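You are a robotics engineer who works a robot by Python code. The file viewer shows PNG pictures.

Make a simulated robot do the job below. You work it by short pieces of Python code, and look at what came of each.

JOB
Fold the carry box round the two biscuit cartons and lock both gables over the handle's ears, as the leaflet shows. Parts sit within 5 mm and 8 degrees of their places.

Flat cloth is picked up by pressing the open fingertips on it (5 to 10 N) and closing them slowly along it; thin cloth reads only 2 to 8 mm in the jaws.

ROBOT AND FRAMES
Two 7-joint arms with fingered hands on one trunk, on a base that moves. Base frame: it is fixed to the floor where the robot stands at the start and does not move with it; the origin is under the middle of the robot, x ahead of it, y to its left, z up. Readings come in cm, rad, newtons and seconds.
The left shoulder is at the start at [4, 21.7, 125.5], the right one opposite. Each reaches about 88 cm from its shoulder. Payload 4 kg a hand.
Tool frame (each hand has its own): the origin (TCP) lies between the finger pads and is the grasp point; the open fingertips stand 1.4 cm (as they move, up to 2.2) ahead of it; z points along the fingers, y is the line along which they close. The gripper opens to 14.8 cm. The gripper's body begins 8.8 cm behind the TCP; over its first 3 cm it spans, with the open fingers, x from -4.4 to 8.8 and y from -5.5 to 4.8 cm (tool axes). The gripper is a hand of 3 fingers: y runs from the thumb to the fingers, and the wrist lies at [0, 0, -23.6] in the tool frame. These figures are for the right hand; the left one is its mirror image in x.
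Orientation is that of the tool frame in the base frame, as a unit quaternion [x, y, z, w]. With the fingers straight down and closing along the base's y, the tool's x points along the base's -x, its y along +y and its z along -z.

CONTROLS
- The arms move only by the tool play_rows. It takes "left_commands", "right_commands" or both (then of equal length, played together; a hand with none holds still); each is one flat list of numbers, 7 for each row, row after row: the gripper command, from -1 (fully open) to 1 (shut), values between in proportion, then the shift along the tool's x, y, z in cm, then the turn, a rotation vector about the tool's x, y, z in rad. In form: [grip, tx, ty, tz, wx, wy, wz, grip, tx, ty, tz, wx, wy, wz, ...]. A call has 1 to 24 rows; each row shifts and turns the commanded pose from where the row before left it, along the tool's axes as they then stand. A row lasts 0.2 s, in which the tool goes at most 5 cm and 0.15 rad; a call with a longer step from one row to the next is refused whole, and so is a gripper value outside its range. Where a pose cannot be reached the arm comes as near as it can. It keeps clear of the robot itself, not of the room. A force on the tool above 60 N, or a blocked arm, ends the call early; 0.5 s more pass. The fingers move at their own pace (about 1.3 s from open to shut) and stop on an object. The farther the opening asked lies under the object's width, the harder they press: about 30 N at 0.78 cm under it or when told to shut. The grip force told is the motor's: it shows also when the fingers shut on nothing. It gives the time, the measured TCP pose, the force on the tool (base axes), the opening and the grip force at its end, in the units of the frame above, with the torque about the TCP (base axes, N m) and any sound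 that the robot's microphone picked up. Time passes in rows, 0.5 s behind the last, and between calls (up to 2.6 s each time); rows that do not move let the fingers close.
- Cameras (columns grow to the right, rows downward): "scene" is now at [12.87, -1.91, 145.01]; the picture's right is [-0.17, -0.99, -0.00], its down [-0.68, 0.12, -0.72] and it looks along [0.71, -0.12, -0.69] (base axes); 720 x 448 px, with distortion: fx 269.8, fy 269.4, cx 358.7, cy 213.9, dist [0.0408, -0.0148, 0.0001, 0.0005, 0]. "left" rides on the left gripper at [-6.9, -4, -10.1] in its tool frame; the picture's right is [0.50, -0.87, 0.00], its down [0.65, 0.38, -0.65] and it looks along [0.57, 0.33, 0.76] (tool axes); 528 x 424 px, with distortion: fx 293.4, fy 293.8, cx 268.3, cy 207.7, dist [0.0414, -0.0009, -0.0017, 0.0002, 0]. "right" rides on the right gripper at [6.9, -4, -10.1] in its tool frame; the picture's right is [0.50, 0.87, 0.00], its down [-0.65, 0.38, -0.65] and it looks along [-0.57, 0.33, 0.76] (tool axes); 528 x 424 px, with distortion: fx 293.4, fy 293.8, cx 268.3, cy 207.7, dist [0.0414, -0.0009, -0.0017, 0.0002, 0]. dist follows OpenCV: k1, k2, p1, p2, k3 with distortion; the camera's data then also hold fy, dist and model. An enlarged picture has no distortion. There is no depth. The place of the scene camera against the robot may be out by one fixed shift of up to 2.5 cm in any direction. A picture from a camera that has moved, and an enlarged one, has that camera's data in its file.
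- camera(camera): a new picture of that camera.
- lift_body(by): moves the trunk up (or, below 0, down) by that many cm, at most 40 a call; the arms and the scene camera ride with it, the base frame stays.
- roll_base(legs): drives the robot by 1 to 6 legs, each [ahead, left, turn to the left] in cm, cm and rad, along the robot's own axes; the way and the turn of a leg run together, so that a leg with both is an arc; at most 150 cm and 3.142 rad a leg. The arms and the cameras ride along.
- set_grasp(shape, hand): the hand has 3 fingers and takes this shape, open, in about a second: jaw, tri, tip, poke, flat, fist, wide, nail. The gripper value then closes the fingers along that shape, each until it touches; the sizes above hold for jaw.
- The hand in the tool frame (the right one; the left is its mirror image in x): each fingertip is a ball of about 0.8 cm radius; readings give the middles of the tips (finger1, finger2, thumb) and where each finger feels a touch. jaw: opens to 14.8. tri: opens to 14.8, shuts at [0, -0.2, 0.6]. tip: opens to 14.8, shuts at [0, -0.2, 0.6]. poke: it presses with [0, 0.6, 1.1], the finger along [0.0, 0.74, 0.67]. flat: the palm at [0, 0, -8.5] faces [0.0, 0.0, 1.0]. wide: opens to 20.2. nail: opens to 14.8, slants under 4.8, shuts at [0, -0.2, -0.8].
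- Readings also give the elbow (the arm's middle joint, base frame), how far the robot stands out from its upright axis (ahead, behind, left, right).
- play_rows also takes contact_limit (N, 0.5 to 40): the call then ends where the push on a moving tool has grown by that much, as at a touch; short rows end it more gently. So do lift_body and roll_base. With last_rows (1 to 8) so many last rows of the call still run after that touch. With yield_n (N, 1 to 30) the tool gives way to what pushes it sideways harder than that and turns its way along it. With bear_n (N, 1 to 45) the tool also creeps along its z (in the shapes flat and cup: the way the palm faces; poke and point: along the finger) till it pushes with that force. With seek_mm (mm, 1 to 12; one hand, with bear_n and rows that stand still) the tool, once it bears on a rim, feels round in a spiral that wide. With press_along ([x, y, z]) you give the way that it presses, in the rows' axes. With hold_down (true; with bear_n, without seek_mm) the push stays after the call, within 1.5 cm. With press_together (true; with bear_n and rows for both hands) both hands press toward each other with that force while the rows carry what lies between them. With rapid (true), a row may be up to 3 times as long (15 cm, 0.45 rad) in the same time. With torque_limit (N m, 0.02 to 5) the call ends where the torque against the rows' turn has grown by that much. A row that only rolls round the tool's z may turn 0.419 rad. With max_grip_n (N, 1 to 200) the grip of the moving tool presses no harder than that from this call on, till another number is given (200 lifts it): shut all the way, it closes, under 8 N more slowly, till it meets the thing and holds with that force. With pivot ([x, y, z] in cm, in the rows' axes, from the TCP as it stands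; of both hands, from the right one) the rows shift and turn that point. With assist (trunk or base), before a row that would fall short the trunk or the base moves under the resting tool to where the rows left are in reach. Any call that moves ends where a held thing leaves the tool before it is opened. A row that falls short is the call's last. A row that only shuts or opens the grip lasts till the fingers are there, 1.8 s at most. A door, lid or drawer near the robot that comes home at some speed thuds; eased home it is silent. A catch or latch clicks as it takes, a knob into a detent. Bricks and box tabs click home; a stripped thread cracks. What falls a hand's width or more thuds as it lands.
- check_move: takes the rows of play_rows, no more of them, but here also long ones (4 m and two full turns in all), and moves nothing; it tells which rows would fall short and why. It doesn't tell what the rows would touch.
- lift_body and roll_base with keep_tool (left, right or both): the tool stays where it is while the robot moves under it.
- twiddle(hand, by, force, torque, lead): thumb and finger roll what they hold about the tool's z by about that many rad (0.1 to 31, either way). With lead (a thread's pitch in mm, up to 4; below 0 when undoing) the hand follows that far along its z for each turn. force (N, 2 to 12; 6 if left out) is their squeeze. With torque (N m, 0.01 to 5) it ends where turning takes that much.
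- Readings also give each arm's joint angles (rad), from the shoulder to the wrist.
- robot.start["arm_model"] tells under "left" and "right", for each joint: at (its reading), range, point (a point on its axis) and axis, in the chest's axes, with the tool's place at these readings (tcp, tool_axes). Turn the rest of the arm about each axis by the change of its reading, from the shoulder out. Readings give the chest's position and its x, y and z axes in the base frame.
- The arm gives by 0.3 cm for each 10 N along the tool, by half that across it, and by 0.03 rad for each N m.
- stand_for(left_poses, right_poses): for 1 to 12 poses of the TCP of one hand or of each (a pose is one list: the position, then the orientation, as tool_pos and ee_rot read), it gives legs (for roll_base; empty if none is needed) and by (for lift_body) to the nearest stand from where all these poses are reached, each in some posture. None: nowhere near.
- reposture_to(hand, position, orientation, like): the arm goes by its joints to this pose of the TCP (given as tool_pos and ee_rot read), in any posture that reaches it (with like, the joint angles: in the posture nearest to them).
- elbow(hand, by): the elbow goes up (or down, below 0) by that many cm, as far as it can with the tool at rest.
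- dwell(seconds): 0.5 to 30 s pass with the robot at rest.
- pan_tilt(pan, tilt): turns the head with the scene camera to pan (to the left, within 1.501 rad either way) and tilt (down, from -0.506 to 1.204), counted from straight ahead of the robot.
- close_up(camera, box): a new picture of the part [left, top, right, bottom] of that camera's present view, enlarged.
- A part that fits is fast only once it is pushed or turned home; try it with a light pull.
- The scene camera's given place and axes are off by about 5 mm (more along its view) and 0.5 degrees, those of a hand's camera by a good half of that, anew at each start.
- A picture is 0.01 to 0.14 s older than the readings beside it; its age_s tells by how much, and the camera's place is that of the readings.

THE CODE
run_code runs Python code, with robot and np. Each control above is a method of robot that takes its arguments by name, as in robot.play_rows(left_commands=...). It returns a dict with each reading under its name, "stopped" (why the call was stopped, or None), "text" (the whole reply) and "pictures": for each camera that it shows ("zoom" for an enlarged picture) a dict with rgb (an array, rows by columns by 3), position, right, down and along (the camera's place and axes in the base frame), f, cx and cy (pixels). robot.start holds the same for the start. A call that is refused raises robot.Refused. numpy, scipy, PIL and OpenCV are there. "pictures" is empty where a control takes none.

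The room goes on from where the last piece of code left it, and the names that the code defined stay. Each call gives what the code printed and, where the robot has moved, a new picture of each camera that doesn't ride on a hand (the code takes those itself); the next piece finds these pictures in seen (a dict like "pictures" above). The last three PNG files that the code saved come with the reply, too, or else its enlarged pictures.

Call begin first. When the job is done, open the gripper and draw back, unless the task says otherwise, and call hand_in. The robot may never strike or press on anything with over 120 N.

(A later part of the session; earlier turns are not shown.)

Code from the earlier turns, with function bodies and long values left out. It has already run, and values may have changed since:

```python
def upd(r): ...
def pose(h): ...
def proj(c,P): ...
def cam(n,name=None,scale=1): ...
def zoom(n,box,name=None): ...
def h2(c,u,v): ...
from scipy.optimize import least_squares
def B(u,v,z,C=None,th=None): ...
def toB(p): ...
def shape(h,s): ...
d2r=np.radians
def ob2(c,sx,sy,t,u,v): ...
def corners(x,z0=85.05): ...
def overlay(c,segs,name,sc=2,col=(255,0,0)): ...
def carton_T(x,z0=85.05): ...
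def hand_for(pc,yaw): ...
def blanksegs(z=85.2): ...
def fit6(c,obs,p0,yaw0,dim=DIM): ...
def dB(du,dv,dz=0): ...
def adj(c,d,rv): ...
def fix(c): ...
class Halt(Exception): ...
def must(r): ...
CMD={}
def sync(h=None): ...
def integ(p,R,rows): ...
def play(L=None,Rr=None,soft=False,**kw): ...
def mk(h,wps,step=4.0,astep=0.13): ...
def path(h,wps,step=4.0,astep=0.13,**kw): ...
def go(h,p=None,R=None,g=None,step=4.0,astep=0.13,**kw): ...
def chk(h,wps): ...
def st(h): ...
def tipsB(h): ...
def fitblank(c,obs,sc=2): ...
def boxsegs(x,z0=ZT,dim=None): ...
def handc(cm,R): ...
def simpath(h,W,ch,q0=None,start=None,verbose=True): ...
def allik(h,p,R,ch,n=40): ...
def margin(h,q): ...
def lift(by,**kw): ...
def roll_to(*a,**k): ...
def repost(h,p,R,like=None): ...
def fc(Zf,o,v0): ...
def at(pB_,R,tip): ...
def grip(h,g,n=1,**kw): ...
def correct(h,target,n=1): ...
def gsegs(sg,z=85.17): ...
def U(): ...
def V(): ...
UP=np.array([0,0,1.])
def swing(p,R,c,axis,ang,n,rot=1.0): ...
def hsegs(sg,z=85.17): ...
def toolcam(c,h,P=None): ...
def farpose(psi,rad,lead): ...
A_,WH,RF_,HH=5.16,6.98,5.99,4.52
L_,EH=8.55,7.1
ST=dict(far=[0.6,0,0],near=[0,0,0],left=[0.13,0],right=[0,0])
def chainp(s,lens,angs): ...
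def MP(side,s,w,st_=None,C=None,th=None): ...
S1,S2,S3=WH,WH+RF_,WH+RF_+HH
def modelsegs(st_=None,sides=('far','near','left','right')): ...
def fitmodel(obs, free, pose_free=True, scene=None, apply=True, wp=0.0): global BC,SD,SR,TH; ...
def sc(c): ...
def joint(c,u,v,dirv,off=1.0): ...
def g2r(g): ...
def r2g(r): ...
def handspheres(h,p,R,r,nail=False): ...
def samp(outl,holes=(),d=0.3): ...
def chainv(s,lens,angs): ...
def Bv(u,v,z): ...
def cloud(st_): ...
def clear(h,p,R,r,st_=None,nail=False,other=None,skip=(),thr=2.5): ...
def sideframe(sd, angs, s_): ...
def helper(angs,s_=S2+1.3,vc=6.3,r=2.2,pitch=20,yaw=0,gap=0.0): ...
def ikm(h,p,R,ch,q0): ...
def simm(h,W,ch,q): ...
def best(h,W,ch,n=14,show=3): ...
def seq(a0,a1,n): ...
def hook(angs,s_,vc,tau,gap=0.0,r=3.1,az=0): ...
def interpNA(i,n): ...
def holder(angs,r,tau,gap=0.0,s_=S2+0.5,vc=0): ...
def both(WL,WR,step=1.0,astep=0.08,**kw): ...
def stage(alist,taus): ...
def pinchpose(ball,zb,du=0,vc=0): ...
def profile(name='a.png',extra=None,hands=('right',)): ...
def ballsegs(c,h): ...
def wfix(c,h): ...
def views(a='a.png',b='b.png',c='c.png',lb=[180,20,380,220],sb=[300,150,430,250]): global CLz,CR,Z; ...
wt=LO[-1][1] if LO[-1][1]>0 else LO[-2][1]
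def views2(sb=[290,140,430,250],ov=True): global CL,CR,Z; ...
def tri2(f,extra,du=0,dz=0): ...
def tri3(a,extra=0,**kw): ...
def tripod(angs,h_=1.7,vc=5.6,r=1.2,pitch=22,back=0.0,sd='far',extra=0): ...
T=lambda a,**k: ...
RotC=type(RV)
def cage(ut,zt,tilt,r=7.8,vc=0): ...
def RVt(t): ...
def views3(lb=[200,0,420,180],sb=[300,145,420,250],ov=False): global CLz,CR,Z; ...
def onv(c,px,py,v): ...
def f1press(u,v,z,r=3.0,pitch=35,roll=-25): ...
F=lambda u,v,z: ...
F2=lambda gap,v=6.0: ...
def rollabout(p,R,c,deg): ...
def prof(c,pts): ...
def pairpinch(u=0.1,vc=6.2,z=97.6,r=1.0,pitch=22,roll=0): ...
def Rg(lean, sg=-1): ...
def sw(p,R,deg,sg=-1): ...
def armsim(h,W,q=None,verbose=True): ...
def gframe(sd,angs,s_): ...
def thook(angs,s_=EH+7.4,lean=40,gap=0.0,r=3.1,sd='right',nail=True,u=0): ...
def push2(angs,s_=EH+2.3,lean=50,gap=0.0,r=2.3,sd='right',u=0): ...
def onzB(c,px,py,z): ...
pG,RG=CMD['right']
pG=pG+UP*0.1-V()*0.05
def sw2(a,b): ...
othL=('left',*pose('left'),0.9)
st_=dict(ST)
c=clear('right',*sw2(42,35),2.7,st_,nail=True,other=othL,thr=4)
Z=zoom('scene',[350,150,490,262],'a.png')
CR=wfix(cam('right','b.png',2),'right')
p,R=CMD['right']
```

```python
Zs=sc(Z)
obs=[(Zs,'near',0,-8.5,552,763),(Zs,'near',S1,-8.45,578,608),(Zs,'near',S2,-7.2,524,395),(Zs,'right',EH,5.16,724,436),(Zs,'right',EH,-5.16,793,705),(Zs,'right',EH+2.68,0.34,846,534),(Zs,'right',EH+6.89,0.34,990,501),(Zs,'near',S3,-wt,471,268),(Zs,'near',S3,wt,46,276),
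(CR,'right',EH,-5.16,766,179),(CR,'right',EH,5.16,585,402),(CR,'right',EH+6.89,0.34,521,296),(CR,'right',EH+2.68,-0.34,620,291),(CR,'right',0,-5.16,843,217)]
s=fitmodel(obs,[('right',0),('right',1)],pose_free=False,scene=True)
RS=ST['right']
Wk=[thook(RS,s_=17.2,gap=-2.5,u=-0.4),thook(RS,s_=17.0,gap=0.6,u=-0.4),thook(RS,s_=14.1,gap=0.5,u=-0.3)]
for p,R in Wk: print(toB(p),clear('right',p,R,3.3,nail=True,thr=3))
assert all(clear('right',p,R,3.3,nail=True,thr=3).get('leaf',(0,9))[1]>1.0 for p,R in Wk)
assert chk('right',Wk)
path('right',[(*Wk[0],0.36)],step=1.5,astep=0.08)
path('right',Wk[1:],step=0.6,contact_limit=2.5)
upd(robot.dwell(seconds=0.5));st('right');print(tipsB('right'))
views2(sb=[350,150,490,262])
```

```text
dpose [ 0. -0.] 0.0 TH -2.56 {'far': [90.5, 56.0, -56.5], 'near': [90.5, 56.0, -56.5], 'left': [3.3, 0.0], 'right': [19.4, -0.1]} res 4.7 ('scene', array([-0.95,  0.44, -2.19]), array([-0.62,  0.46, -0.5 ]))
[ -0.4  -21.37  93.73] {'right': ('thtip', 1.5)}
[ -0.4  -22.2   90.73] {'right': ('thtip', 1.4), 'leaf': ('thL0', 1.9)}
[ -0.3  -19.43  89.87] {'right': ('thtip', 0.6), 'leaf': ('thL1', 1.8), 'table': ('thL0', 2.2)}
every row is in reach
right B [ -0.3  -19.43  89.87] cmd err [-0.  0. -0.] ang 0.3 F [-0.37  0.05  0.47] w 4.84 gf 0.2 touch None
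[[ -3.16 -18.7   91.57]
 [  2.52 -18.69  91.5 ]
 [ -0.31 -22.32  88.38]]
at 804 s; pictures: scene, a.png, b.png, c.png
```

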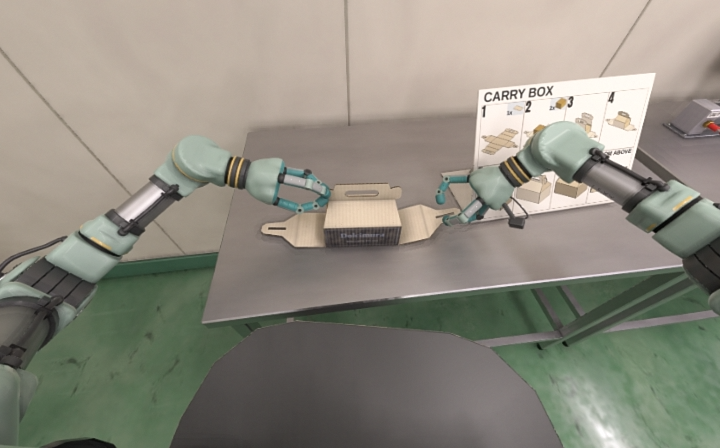

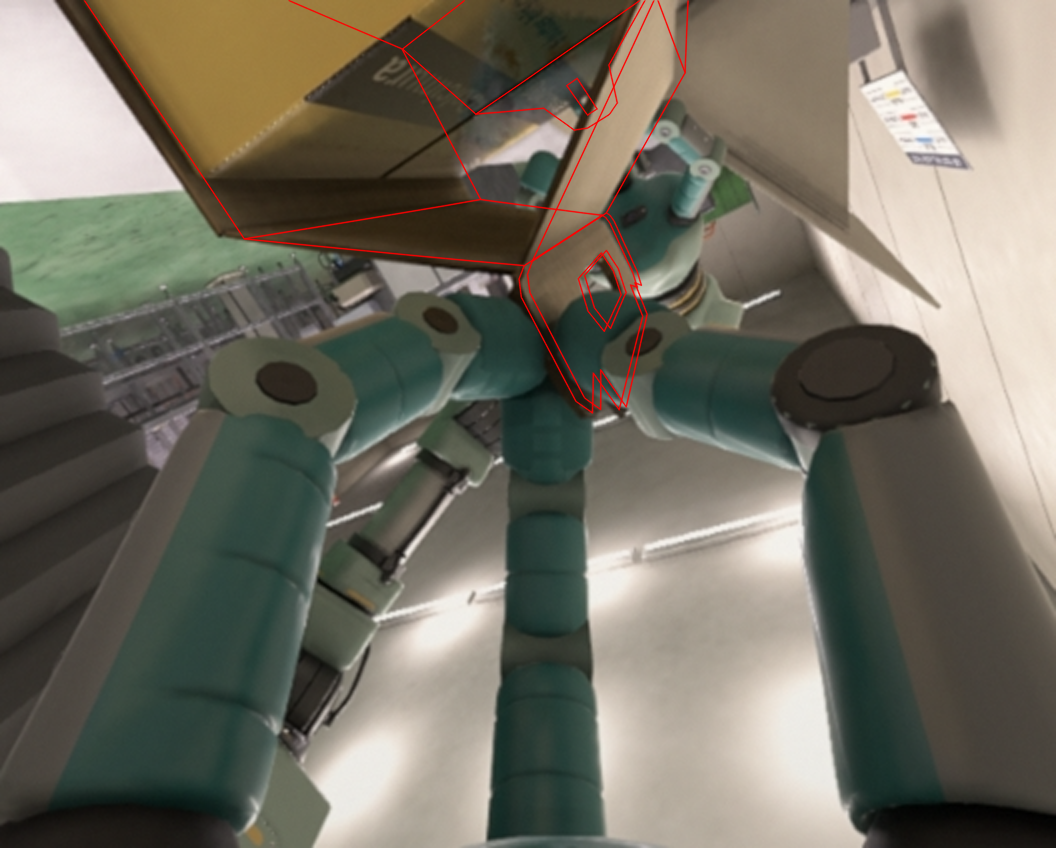

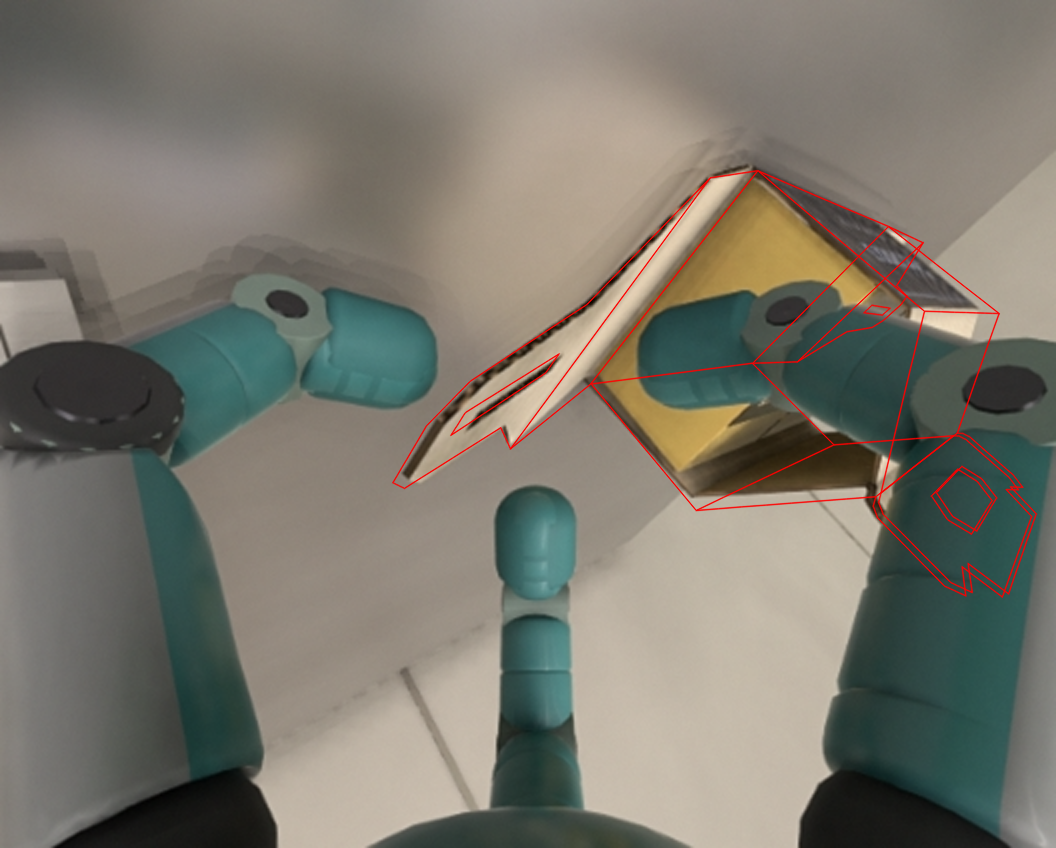

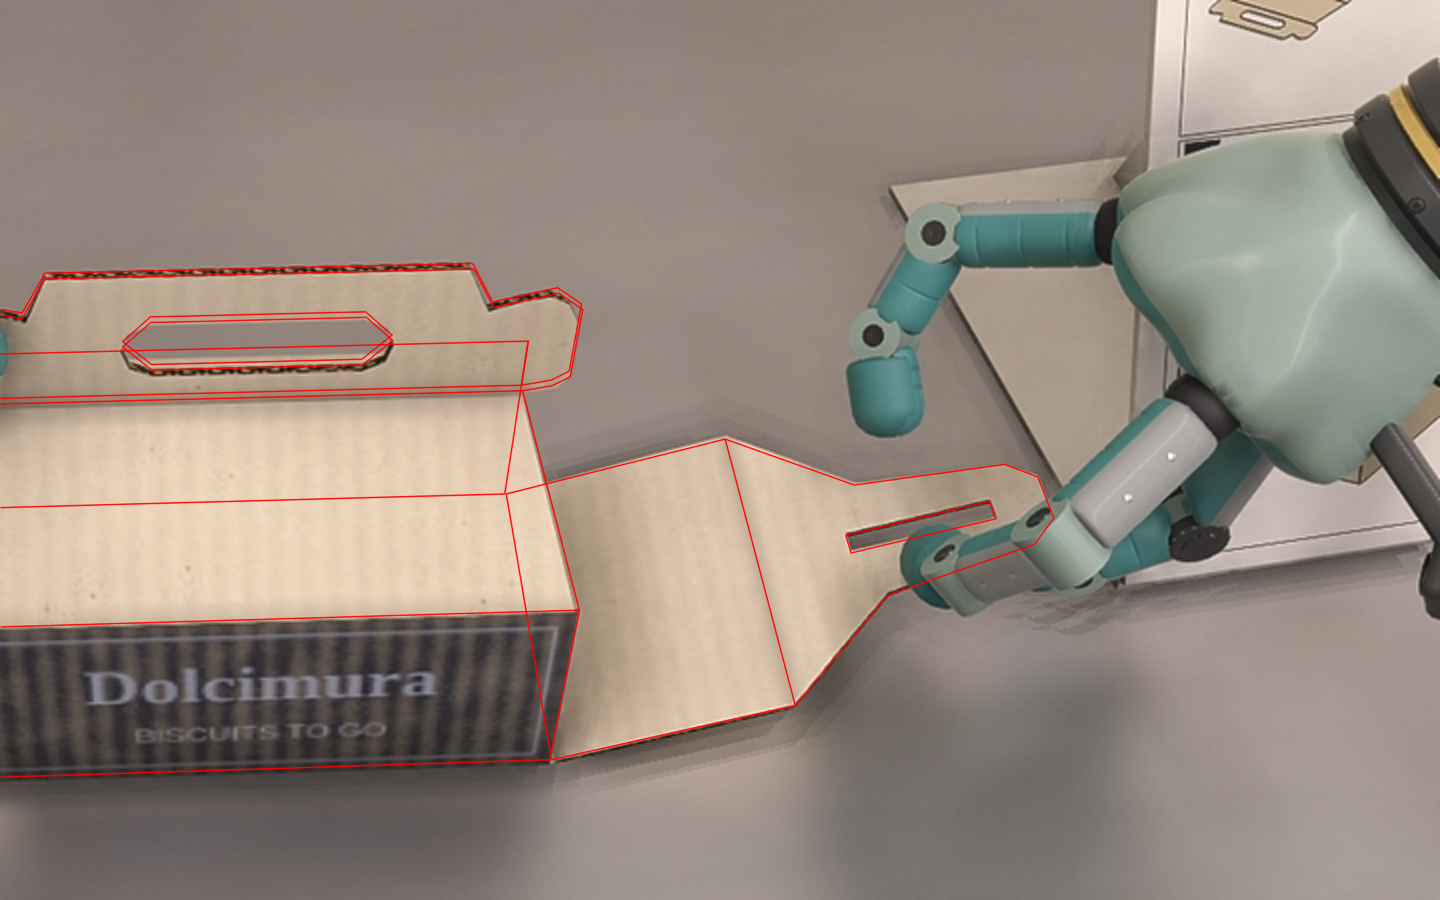

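```python
Wk=[thook([d2r(a),d2r(9*min(1,(a-19)/12))],s_=14.1-0.3*(a-20)/58,u=-0.3*max(0,1-(a-20)/20)) for a in np.linspace(20,78,24)]
path('right',Wk)
upd(robot.dwell(seconds=0.5));st('right');st('left');print(tipsB('right'))
ST['right']=[d2r(78),d2r(9)]
views2(sb=[330,140,460,250])
```

```text
right B [-0.13 -8.53 99.92] cmd err [-0.13 -0.14 -0.2 ] ang 0.3 F [-0.16 -0.23 -0.06] w 4.9 gf 0.1 touch None
left B [-0.37  8.38 97.68] cmd err [-0.09  0.09 -0.09] ang 0.3 F [-0.1   0.46  2.2 ] w 1.44 gf 16.3 touch [[-0.49, -0.07, 0.3], [0.52, -0.21, 0.34], [0.01, -0.57, 0.31]]
[[ -2.99  -7.8  101.62]
 [  2.69  -7.79 101.54]
 [ -0.12 -11.55  98.36]]
at 810 s; pictures: scene, a.png, b.png, c.png
```

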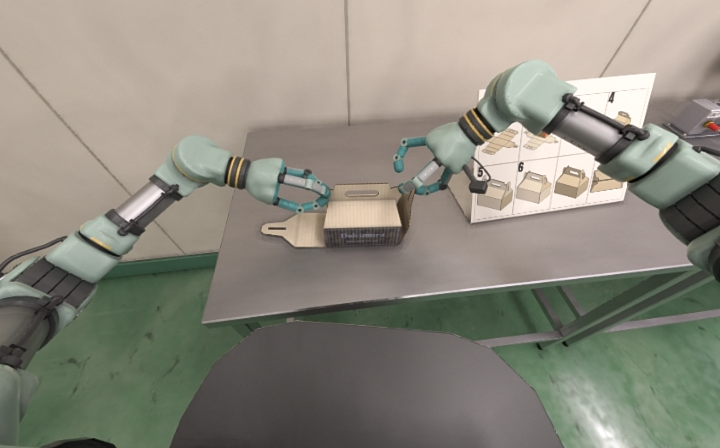

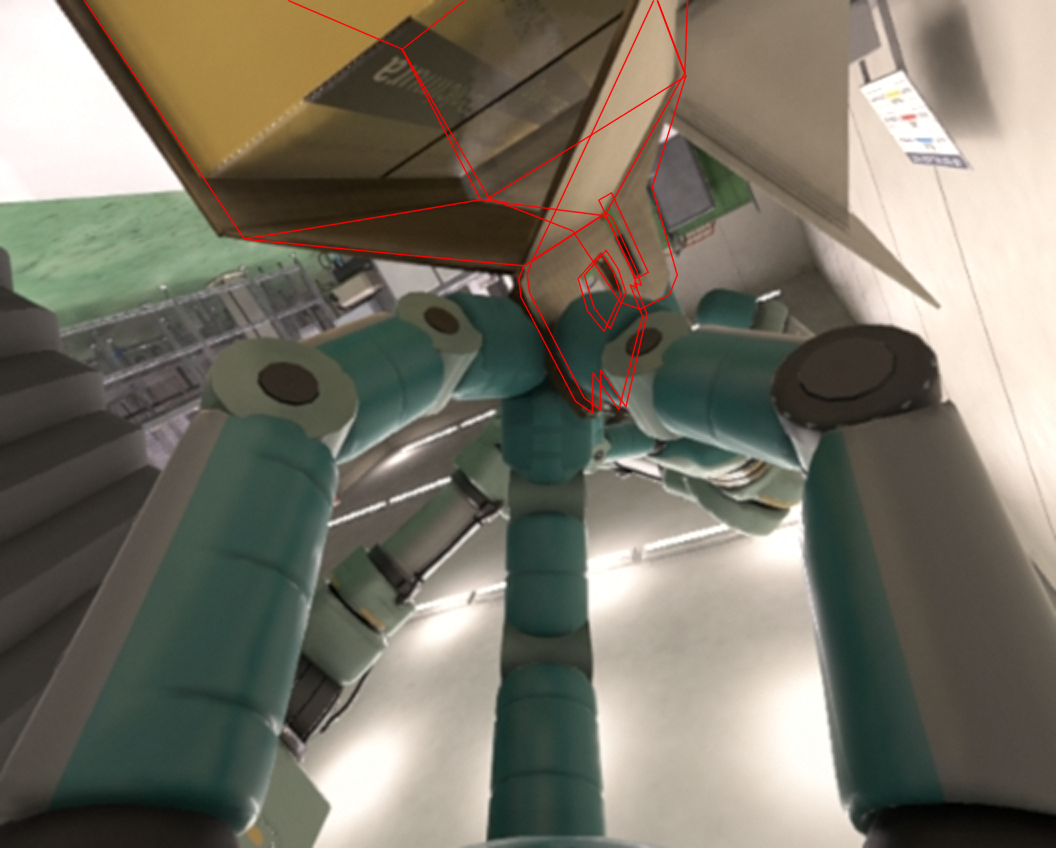

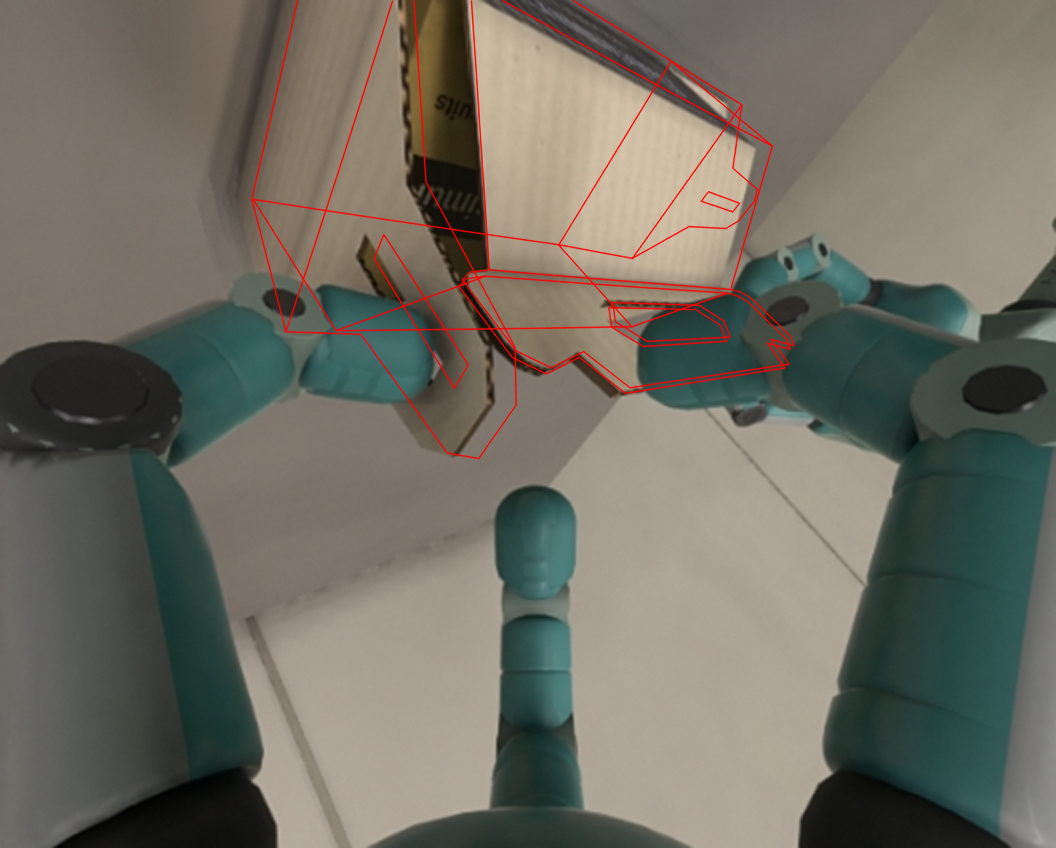

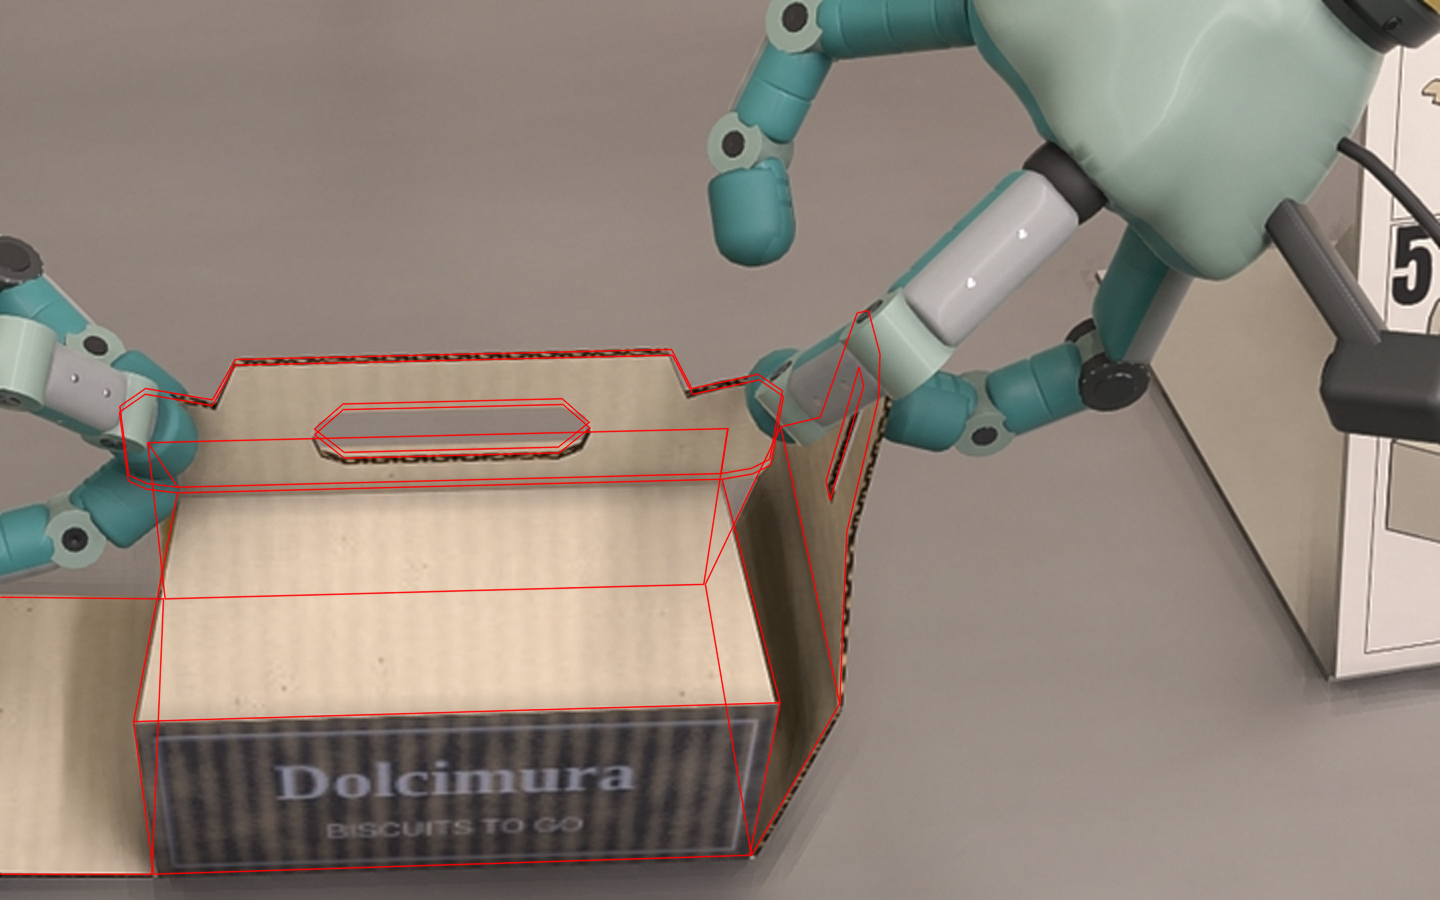

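```python
Wk=[thook([d2r(a),d2r(9*max(0,(a-54)/24))],s_=13.8) for a in np.linspace(77,46,12)]
path('right',Wk)
path('right',[thook([d2r(46),0],s_=17.5,gap=1.0)],step=1.0)
ST['right']=[d2r(53),0]
# viewing pose: camera at u=0
Rw=Rg(38);camoff=Rw.apply([6.9,-4,-10.1])
Rw=Rg(40)*RotC.from_rotvec([0,0,d2r(-35)]);camoff=Rw.apply([6.9,-4,-10.1]);print(toB(B(0,0,0)+camoff))
pw=B(0,-30,109)-camoff;print(toB(pw),clear('right',pw,Rw,8.2,thr=6),chk('right',[(pw,Rw)]))
armsim('right',[(pw,Rw)])
```

```text
[ -3.36 -12.03   3.09]
every row is in reach
[  3.36 -17.97 105.91] {'leaf': ('thL0', 3.0)} True
[ 1.37  0.64 -1.08  1.26  2.52 -1.87 -1.07] 0.0 elb [-22.27 -41.46 116.56] wr [  3.35 -33.12 123.95] leaf 12.0
at 814 s; pictures: scene
```

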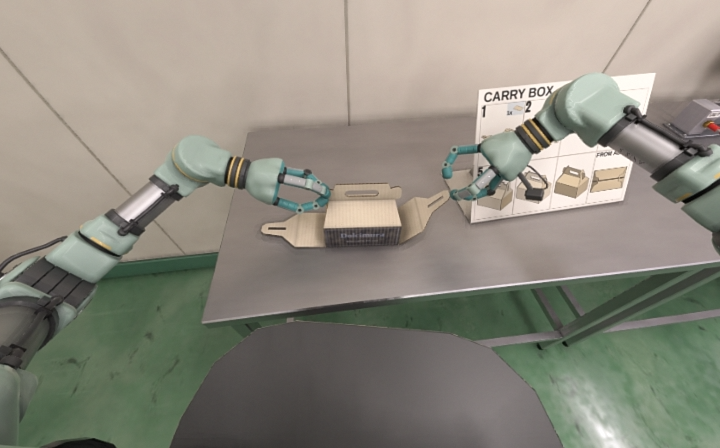

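```python
Rw=Rg(22)*RotC.from_rotvec([0,0,d2r(-60)]);camoff=Rw.apply([6.9,-4,-10.1])
pw=B(0,-27,110)-camoff;c=clear('right',pw,Rw,8.2,thr=6);print(toB(pw),c)
assert min([v[1] for k,v in c.items()]+[9])>2.5
p,R=CMD['right']
assert chk('right',[(p+dB(0,0,7),R),(pw,Rw)])
path('right',[(p+dB(0,-0.5,5),R),(pw,Rw)],step=2.0)
shape('right','jaw')
upd(robot.dwell(seconds=0.5));st('right')
CR=wfix(cam('right'),'right');overlay(CR,modelsegs(),'a.png');print(toB(CR['position']))
x0,y0=proj(CR,B(0,-11,96))[0];print(x0,y0)
CRz=wfix(zoom('right',[x0-85,y0-68,x0+85,y0+68]),'right');overlay(CRz,[],'b.png')
```

```text
[ -0.01 -15.82 103.62] {'far': ('f2tip', 5.9), 'near': ('f2tip', 5.9)}
every row is in reach
right B [  0.01 -15.84 103.48] cmd err [ 0.02 -0.02 -0.14] ang 0.5 F [ 0.08 -0.6   0.1 ] w 14.81 gf 0.0 touch None
[ -0.12 -27.1  109.89]
271.5208402393299 139.91062247465368
at 818 s; pictures: scene, a.png, b.png
```

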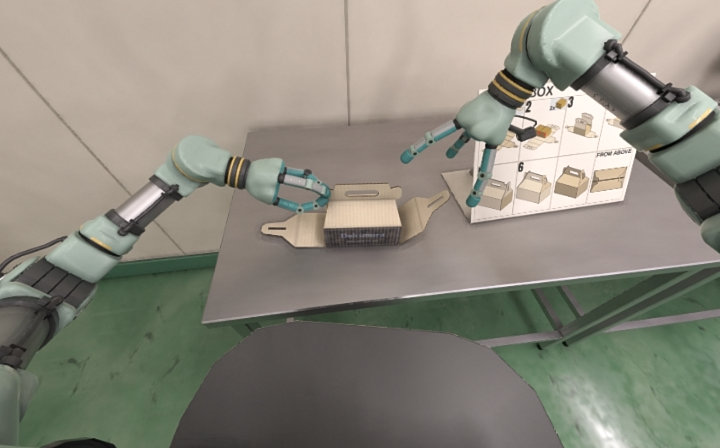

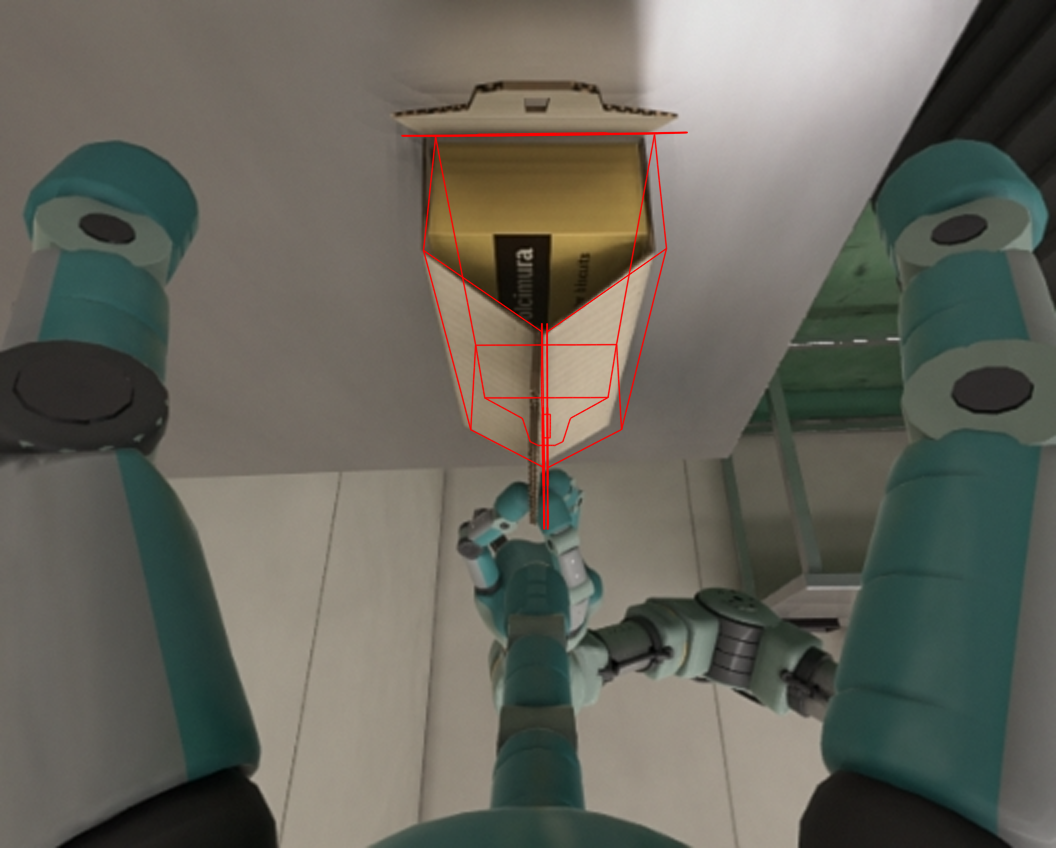

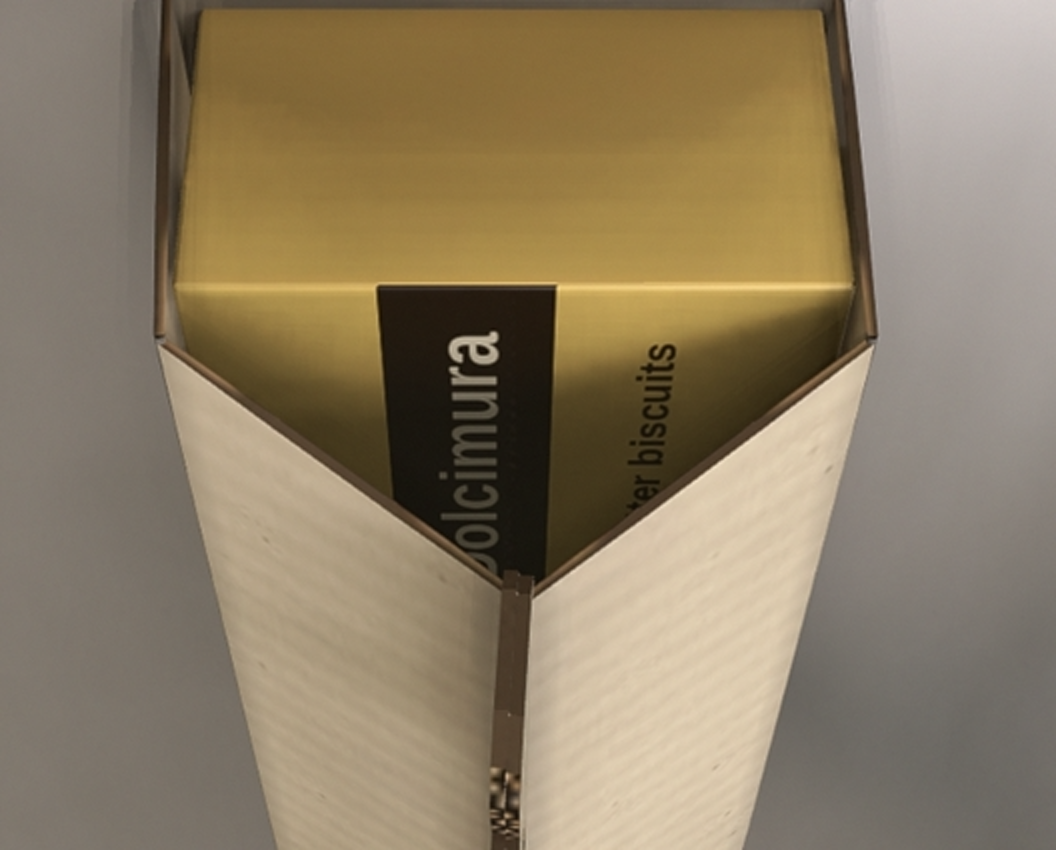

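```python
CRy=wfix(zoom('right',[190,25,350,153]),'right');overlay(CRy,[],'a.png')
o=prof(CRz,[('far S1',160,338,-8.45),('near S1',872,339,-8.45),('crease',518,596,-7.2),('ear low',517,591,-8.45),('ear high',508,714,-8.45),('hump',506,769,-7.75),('carton far',175,285,-8.2),('carton near',854,284,-8.2),('carton far low',199,10,-8.2),('carton near low',822,12,-8.2)])
```

```text
far S1 [ 5.07 92.19]
near S1 [-4.56 92.3 ]
crease [ 0.21 95.6 ]
ear low [ 0.2  96.42]
ear high [ 0.3  98.22]
hump [ 0.33 98.58]
carton far [ 5.02 90.97]
carton near [-4.46 91.05]
carton far low [ 5.18 85.22]
carton near low [-4.43 85.41]
at 818 s; pictures: a.png
```

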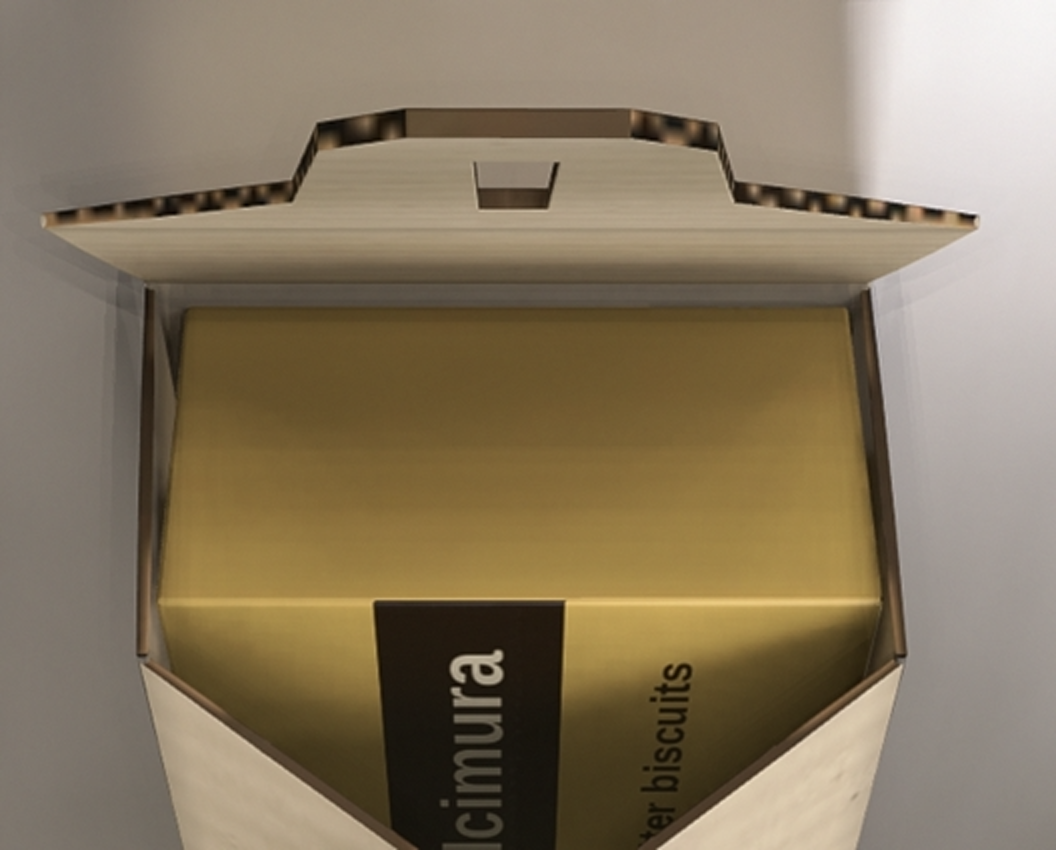

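```python
def relfit(pairs,x0extra,model):
    # free camera pose (shared by all pictures), extra params; model(name,ex)->B coords
    def f(x):
        o=[]
        for c,nm,px,py in pairs:
            P=model(nm,x[6:]);o+=list(proj(adj(c,x[:3],x[3:6]),B(*P))[0]-h2(c,px,py)[1:])
        return np.r_[o,x[:3]*0.05,(x[6:]-x0extra)*0.02]
    s=least_squares(f,np.r_[np.zeros(6),x0extra]);return s
def model(nm,ex):
    a,g,wf,wn,ua,za,ln,cu,cv=ex
    if nm[0]=='g':
        x,z=chainp(nm[1],(EH,8.45),[a,g]);return (nm[2],-(L_+x),85.15+z)
    if nm[0]=='b': return (nm[1],nm[2],85.2)
    if nm[0]=='w':
        w=wf if nm[1]>0 else wn;return (nm[1]*(5.1+WH*np.cos(w)),nm[2],85.15+WH*np.sin(w))
    if nm[0]=='h': return (ua+nm[1]*np.sin(ln),nm[2],za+nm[1]*np.cos(ln))
    if nm[0]=='c': return (cu+nm[1]*4.875,cv,nm[2])
pairs=[(CRy,('b',5.1,-8.5),149,289),(CRy,('b',-5.1,-8.5),867,290),(CRy,('g',EH,5.16),42,219),(CRy,('g',EH,-5.16),980,221),(CRy,('g',15.55,0.8),405,123),(CRy,('g',15.55,-0.8),631,124),(CRy,('g',EH+6.89,0),515,150),(CRy,('g',EH+2.68,0),514,198),
(CRy,('w',1,-8.45),143,657),(CRy,('w',-1,-8.45),901,657),(CRz,('w',1,-8.45),160,338),(CRz,('w',-1,-8.45),872,339),(CRz,('h',0,-7.2),518,596),(CRz,('h',2.95,-8.45),508,714),(CRz,('h',3.5,-7.75),506,769),
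(CRz,('c',1,90.85),175,285),(CRz,('c',-1,90.85),854,284),(CRy,('c',1,85.25),186,308),(CRy,('c',-1,85.25),846,308),
(CR,('w',1,8.45),467,425),(CR,('w',-1,8.45),611,423),(CR,('h',4.52,5.45),533,524)]
s=relfit(pairs,np.array([d2r(47),0,1.6,1.6,0,95.5,0,0,-8.2]),model)
print(toB(B(0,0,0)+s.x[:3]),np.degrees(s.x[3:6]),'flap',np.degrees(s.x[6:10]),'apex',s.x[10:12],np.degrees(s.x[12]),'carton',s.x[13:]);print(np.round(s.fun[:2*len(pairs)].reshape(-1,2),1).tolist())
```

```text
[ 0.25 -0.57 -0.14] [0.93 0.65 1.25] flap [46.99  2.56 92.93 90.48] apex [-0.16 95.23] 3.3089738570201312 carton [-0.12 -8.18]
[[3.8, -0.1], [-3.4, -0.4], [1.0, 0.3], [-1.4, -0.3], [-0.3, 0.4], [0.2, -0.0], [0.6, -0.5], [-0.5, -0.0], [0.1, 0.0], [0.1, -0.1], [0.1, 0.2], [0.2, -0.4], [0.4, -9.2], [-0.1, 1.2], [-0.4, 7.1], [-2.5, -0.8], [1.6, -0.6], [-1.1, 1.2], [2.0, 1.4], [-0.9, 0.3], [-1.4, 1.1], [0.3, -1.6]]
at 818 s; pictures: none, as the robot has not moved
```

```python
p,R=CMD['left'];cL=p+R.apply([0,-0.25,0.5])
path('left',[rollabout(p,R,cL,-a) for a in(1.5,3,4.2)])
upd(robot.dwell(seconds=0.5));st('left')
CRz2=wfix(zoom('right',[x0-85,y0-68,x0+85,y0+68]),'right');overlay(CRz2,[],'b.png')
ST['right']=[d2r(47),d2r(2)]
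othL=('left',*pose('left'),0.9)
def P2(w,g,lean,gap=0,s_=4.3,u=0.0): return push2([d2r(w),d2r(g)],s_=EH+s_,lean=lean,gap=gap,r=1.7,u=u)
for w,g,l in[(47,2,70),(60,5,62),(75,6,55),(88,6,48),(90,22,42)]:
    st_=dict(ST);st_['right']=[d2r(w),d2r(g)];print(w,g,toB(P2(w,g,l)[0]),clear('right',*P2(w,g,l),1.7,st_,other=othL,thr=4,skip=[('right','f1tip'),('right','f2tip')]))
armsim('right',[(B(-1,-23,104),Rg(55)),P2(47,2,70,gap=4),P2(47,2,70),P2(90,22,42)])
```

```text
left B [-0.43  8.27 97.55] cmd err [-0.13 -0.01 -0.21] ang 0.1 F [-0.85 -0.15  2.08] w 1.45 gf 15.9 touch [[-0.61, -0.11, 0.37], [0.51, -0.21, 0.35], [-0.03, -0.7, 0.27]]
47 2 [ -0.   -17.75  92.4 ] {'right': ('f1L0', 0.1), 'leaf': ('body', 2.6), 'table': ('thL1', 3.2)}
60 5 [ -0.   -15.66  94.35] {'right': ('f2L0', 0.2)}
75 6 [ -0.   -12.93  95.76] {'far': ('f2tip', 2.9), 'near': ('f1tip', 2.9), 'right': ('f1L0', 0.4)}
88 6 [ -0.   -10.41  96.37] {'far': ('f2tip', 0.8), 'near': ('f1tip', 0.8), 'right': ('f2L0', 0.4)}
90 22 [ 0.   -8.81 96.45] {'far': ('f2tip', 0.5), 'near': ('f1tip', 0.5), 'right': ('f1L0', 0.6), 'carton': ('thtip', 3.5)}
[ 1.24  0.85 -1.1   1.31  2.75 -1.73 -0.76] 0.0 elb [-28.36 -46.96 114.18] wr [ -1.01 -42.31 117.5 ] leaf 13.7
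[ 0.92  0.63 -0.93  0.89  2.83 -1.8  -1.15] 0.0 elb [-27.22 -40.96 103.88] wr [ -0.01 -42.91  97.83] leaf 3.0
[ 0.92  0.65 -0.93  1.07  2.77 -1.67 -1.09] 0.0 elb [-27.65 -41.61 104.16] wr [ -0.01 -39.89 100.45] leaf 4.1
[ 1.2   0.6  -1.17  1.51  2.25 -1.48 -0.49] 0.0 elb [-22.88 -40.32 110.79] wr [ -0.01 -24.58 113.95] leaf 6.1
at 820 s; pictures: scene, b.png
```

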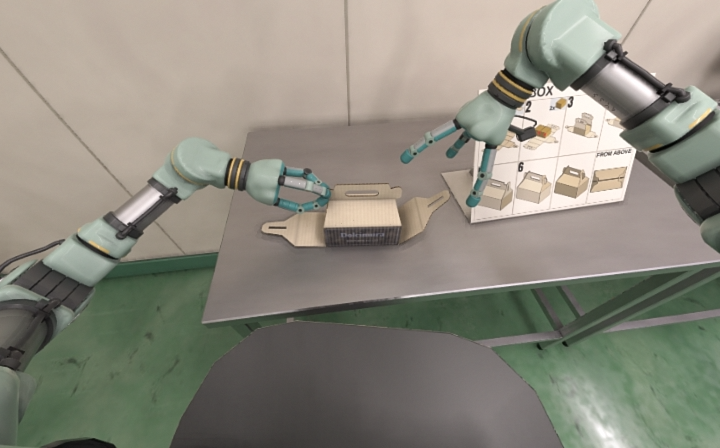

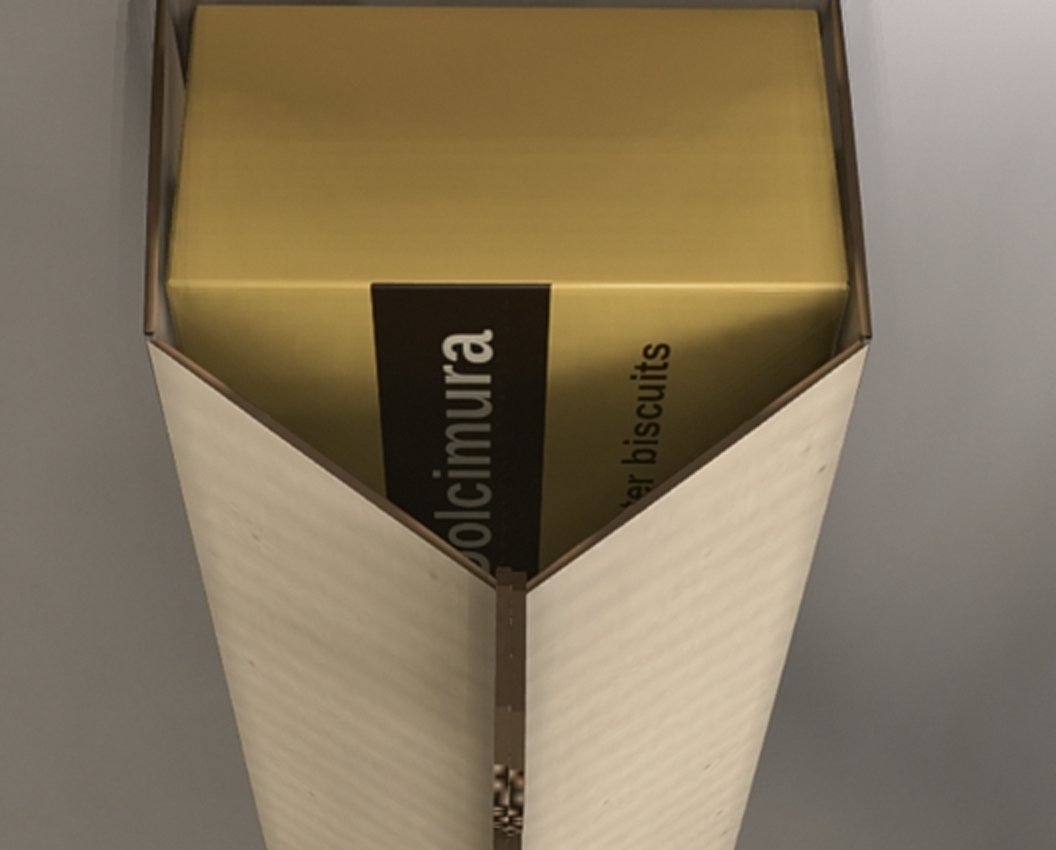

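```python
p,R=CMD['left'];go('left',p+dB(0.22,0,-0.05),R,step=0.08)
upd(robot.dwell(seconds=0.5));st('left')
CRz2=wfix(zoom('right',[195,35,355,215]),'right');overlay(CRz2,[],'b.png');print(CRz2['rgb'].shape)
```

```text
left B [-0.3   8.24 97.52] cmd err [-0.22 -0.04 -0.19] ang 0.2 F [-1.55 -0.35  2.21] w 1.45 gf 16.4 touch [[-0.63, -0.06, 0.5], [0.54, -0.25, 0.51], [0.0, -0.69, 0.27]]
(425, 528, 3)
at 822 s; pictures: scene, b.png
```

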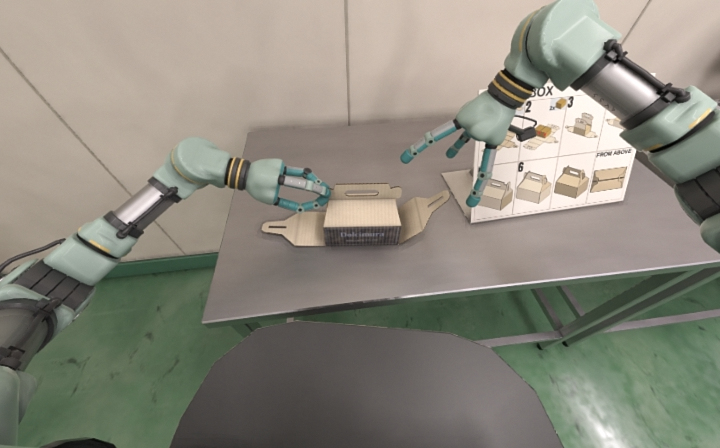

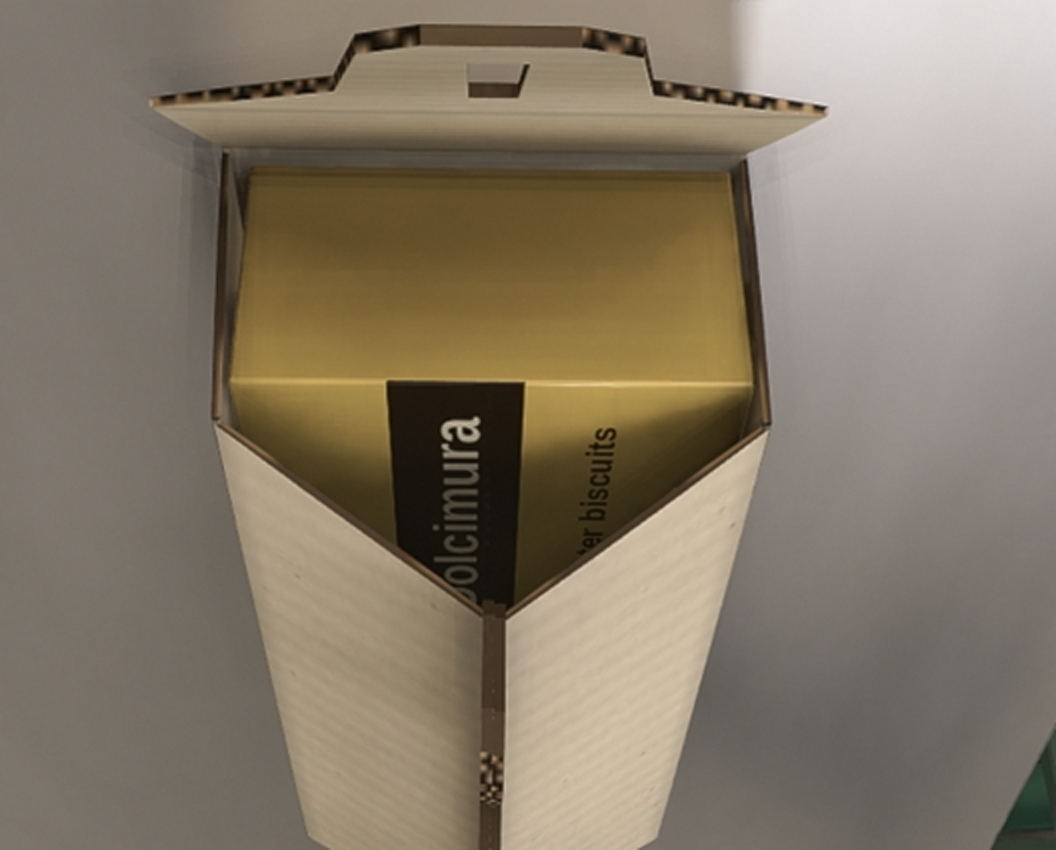

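```python
c=CRz2
pairs=[(c,('b',5.1,-8.5),225,152),(c,('b',-5.1,-8.5),744,160),(c,('g',EH,5.16),149,102),(c,('g',EH,-5.16),828,111),(c,('g',15.55,0.8),418,35),(c,('g',15.55,-0.8),584,38),(c,('g',EH+6.89,0),498,55),(c,('g',EH+2.68,0),496,88),
(c,('w',1,-8.45),215,418),(c,('w',-1,-8.45),769,424),(c,('h',0,-7.2),494,617),(c,('h',2.9,-8.45),493,710),(c,('h',3.45,-7.75),491,752),(c,('h',4.52,-5.45),490,845),
(c,('c',1,90.85),230,378),(c,('c',-1,90.85),752,384),(c,('c',1,85.25),250,167),(c,('c',-1,85.25),730,174),(c,('w',1,8.45),309,838),(c,('w',-1,8.45),656,838)]
s=relfit(pairs,np.array([d2r(47),0,1.6,1.6,0,95.5,0,0,-8.2]),model)
print(toB(B(0,0,0)+s.x[:3]),np.degrees(s.x[3:6]),'flap',np.degrees(s.x[6:10]),'apex',s.x[10:12],np.degrees(s.x[12]),'carton',s.x[13:]);print(np.round(s.fun[:2*len(pairs)].reshape(-1,2),1).tolist())
print(onv(c,498,55,-L_-14*np.cos(d2r(48))),onv(c,494,617,-7.2),onzB(c,484,156,85.2))
path('right',[(B(-1,-21,105),Rg(45),r2g(1.7))],step=2.0)
path('right',[(B(-1.0,-23,99),Rg(62))],step=1.5)
Wk=[P2(47,2,68,gap=3.0,u=-0.3),P2(47,2,68,gap=0.7,u=0.2)]
for p,R in Wk: print(clear('right',p,R,1.7,thr=4))
path('right',Wk,step=1.0,contact_limit=2.5)
upd(robot.dwell(seconds=0.5));st('right');print(tipsB('right'))
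views2(sb=[330,140,460,250])
```

```text
[ 0.42 -0.79 -0.2 ] [1.26 0.58 2.07] flap [46.53  2.68 92.11 90.13] apex [-0.15 95.02] 1.0388038555949917 carton [-0.11 -8.18]
[[3.0, 0.5], [-2.6, -0.1], [1.6, -0.6], [-1.2, -0.3], [0.8, 0.1], [-0.5, -0.2], [0.3, -0.2], [-1.5, 0.9], [-0.0, 1.4], [0.1, 1.3], [0.1, -9.5], [0.1, -4.3], [0.4, 0.2], [-0.6, 12.6], [-1.4, -0.1], [1.3, -0.4], [-0.2, 0.7], [0.3, 0.4], [-0.0, -2.1], [-0.1, -1.3]]
[ 0.09 96.21] [ 0.32 95.53] [ 0.57 -8.41]
{'right': ('f1tip', 3.0), 'leaf': ('thL1', 1.3), 'table': ('thL1', 1.5)}
{'right': ('f1tip', 0.7), 'leaf': ('thL2', 2.3), 'table': ('thL1', 3.0)}
right B [  0.17 -18.35  91.72] cmd err [-0.03 -0.05 -0.25] ang 0.5 F [-0.05 -0.13  0.2 ] w 2.08 gf 0.2 touch None
[[ -1.26 -17.36  92.36]
 [  1.75 -17.42  92.33]
 [  0.2  -18.45  89.84]]
at 831 s; pictures: scene, a.png, b.png, c.png
```

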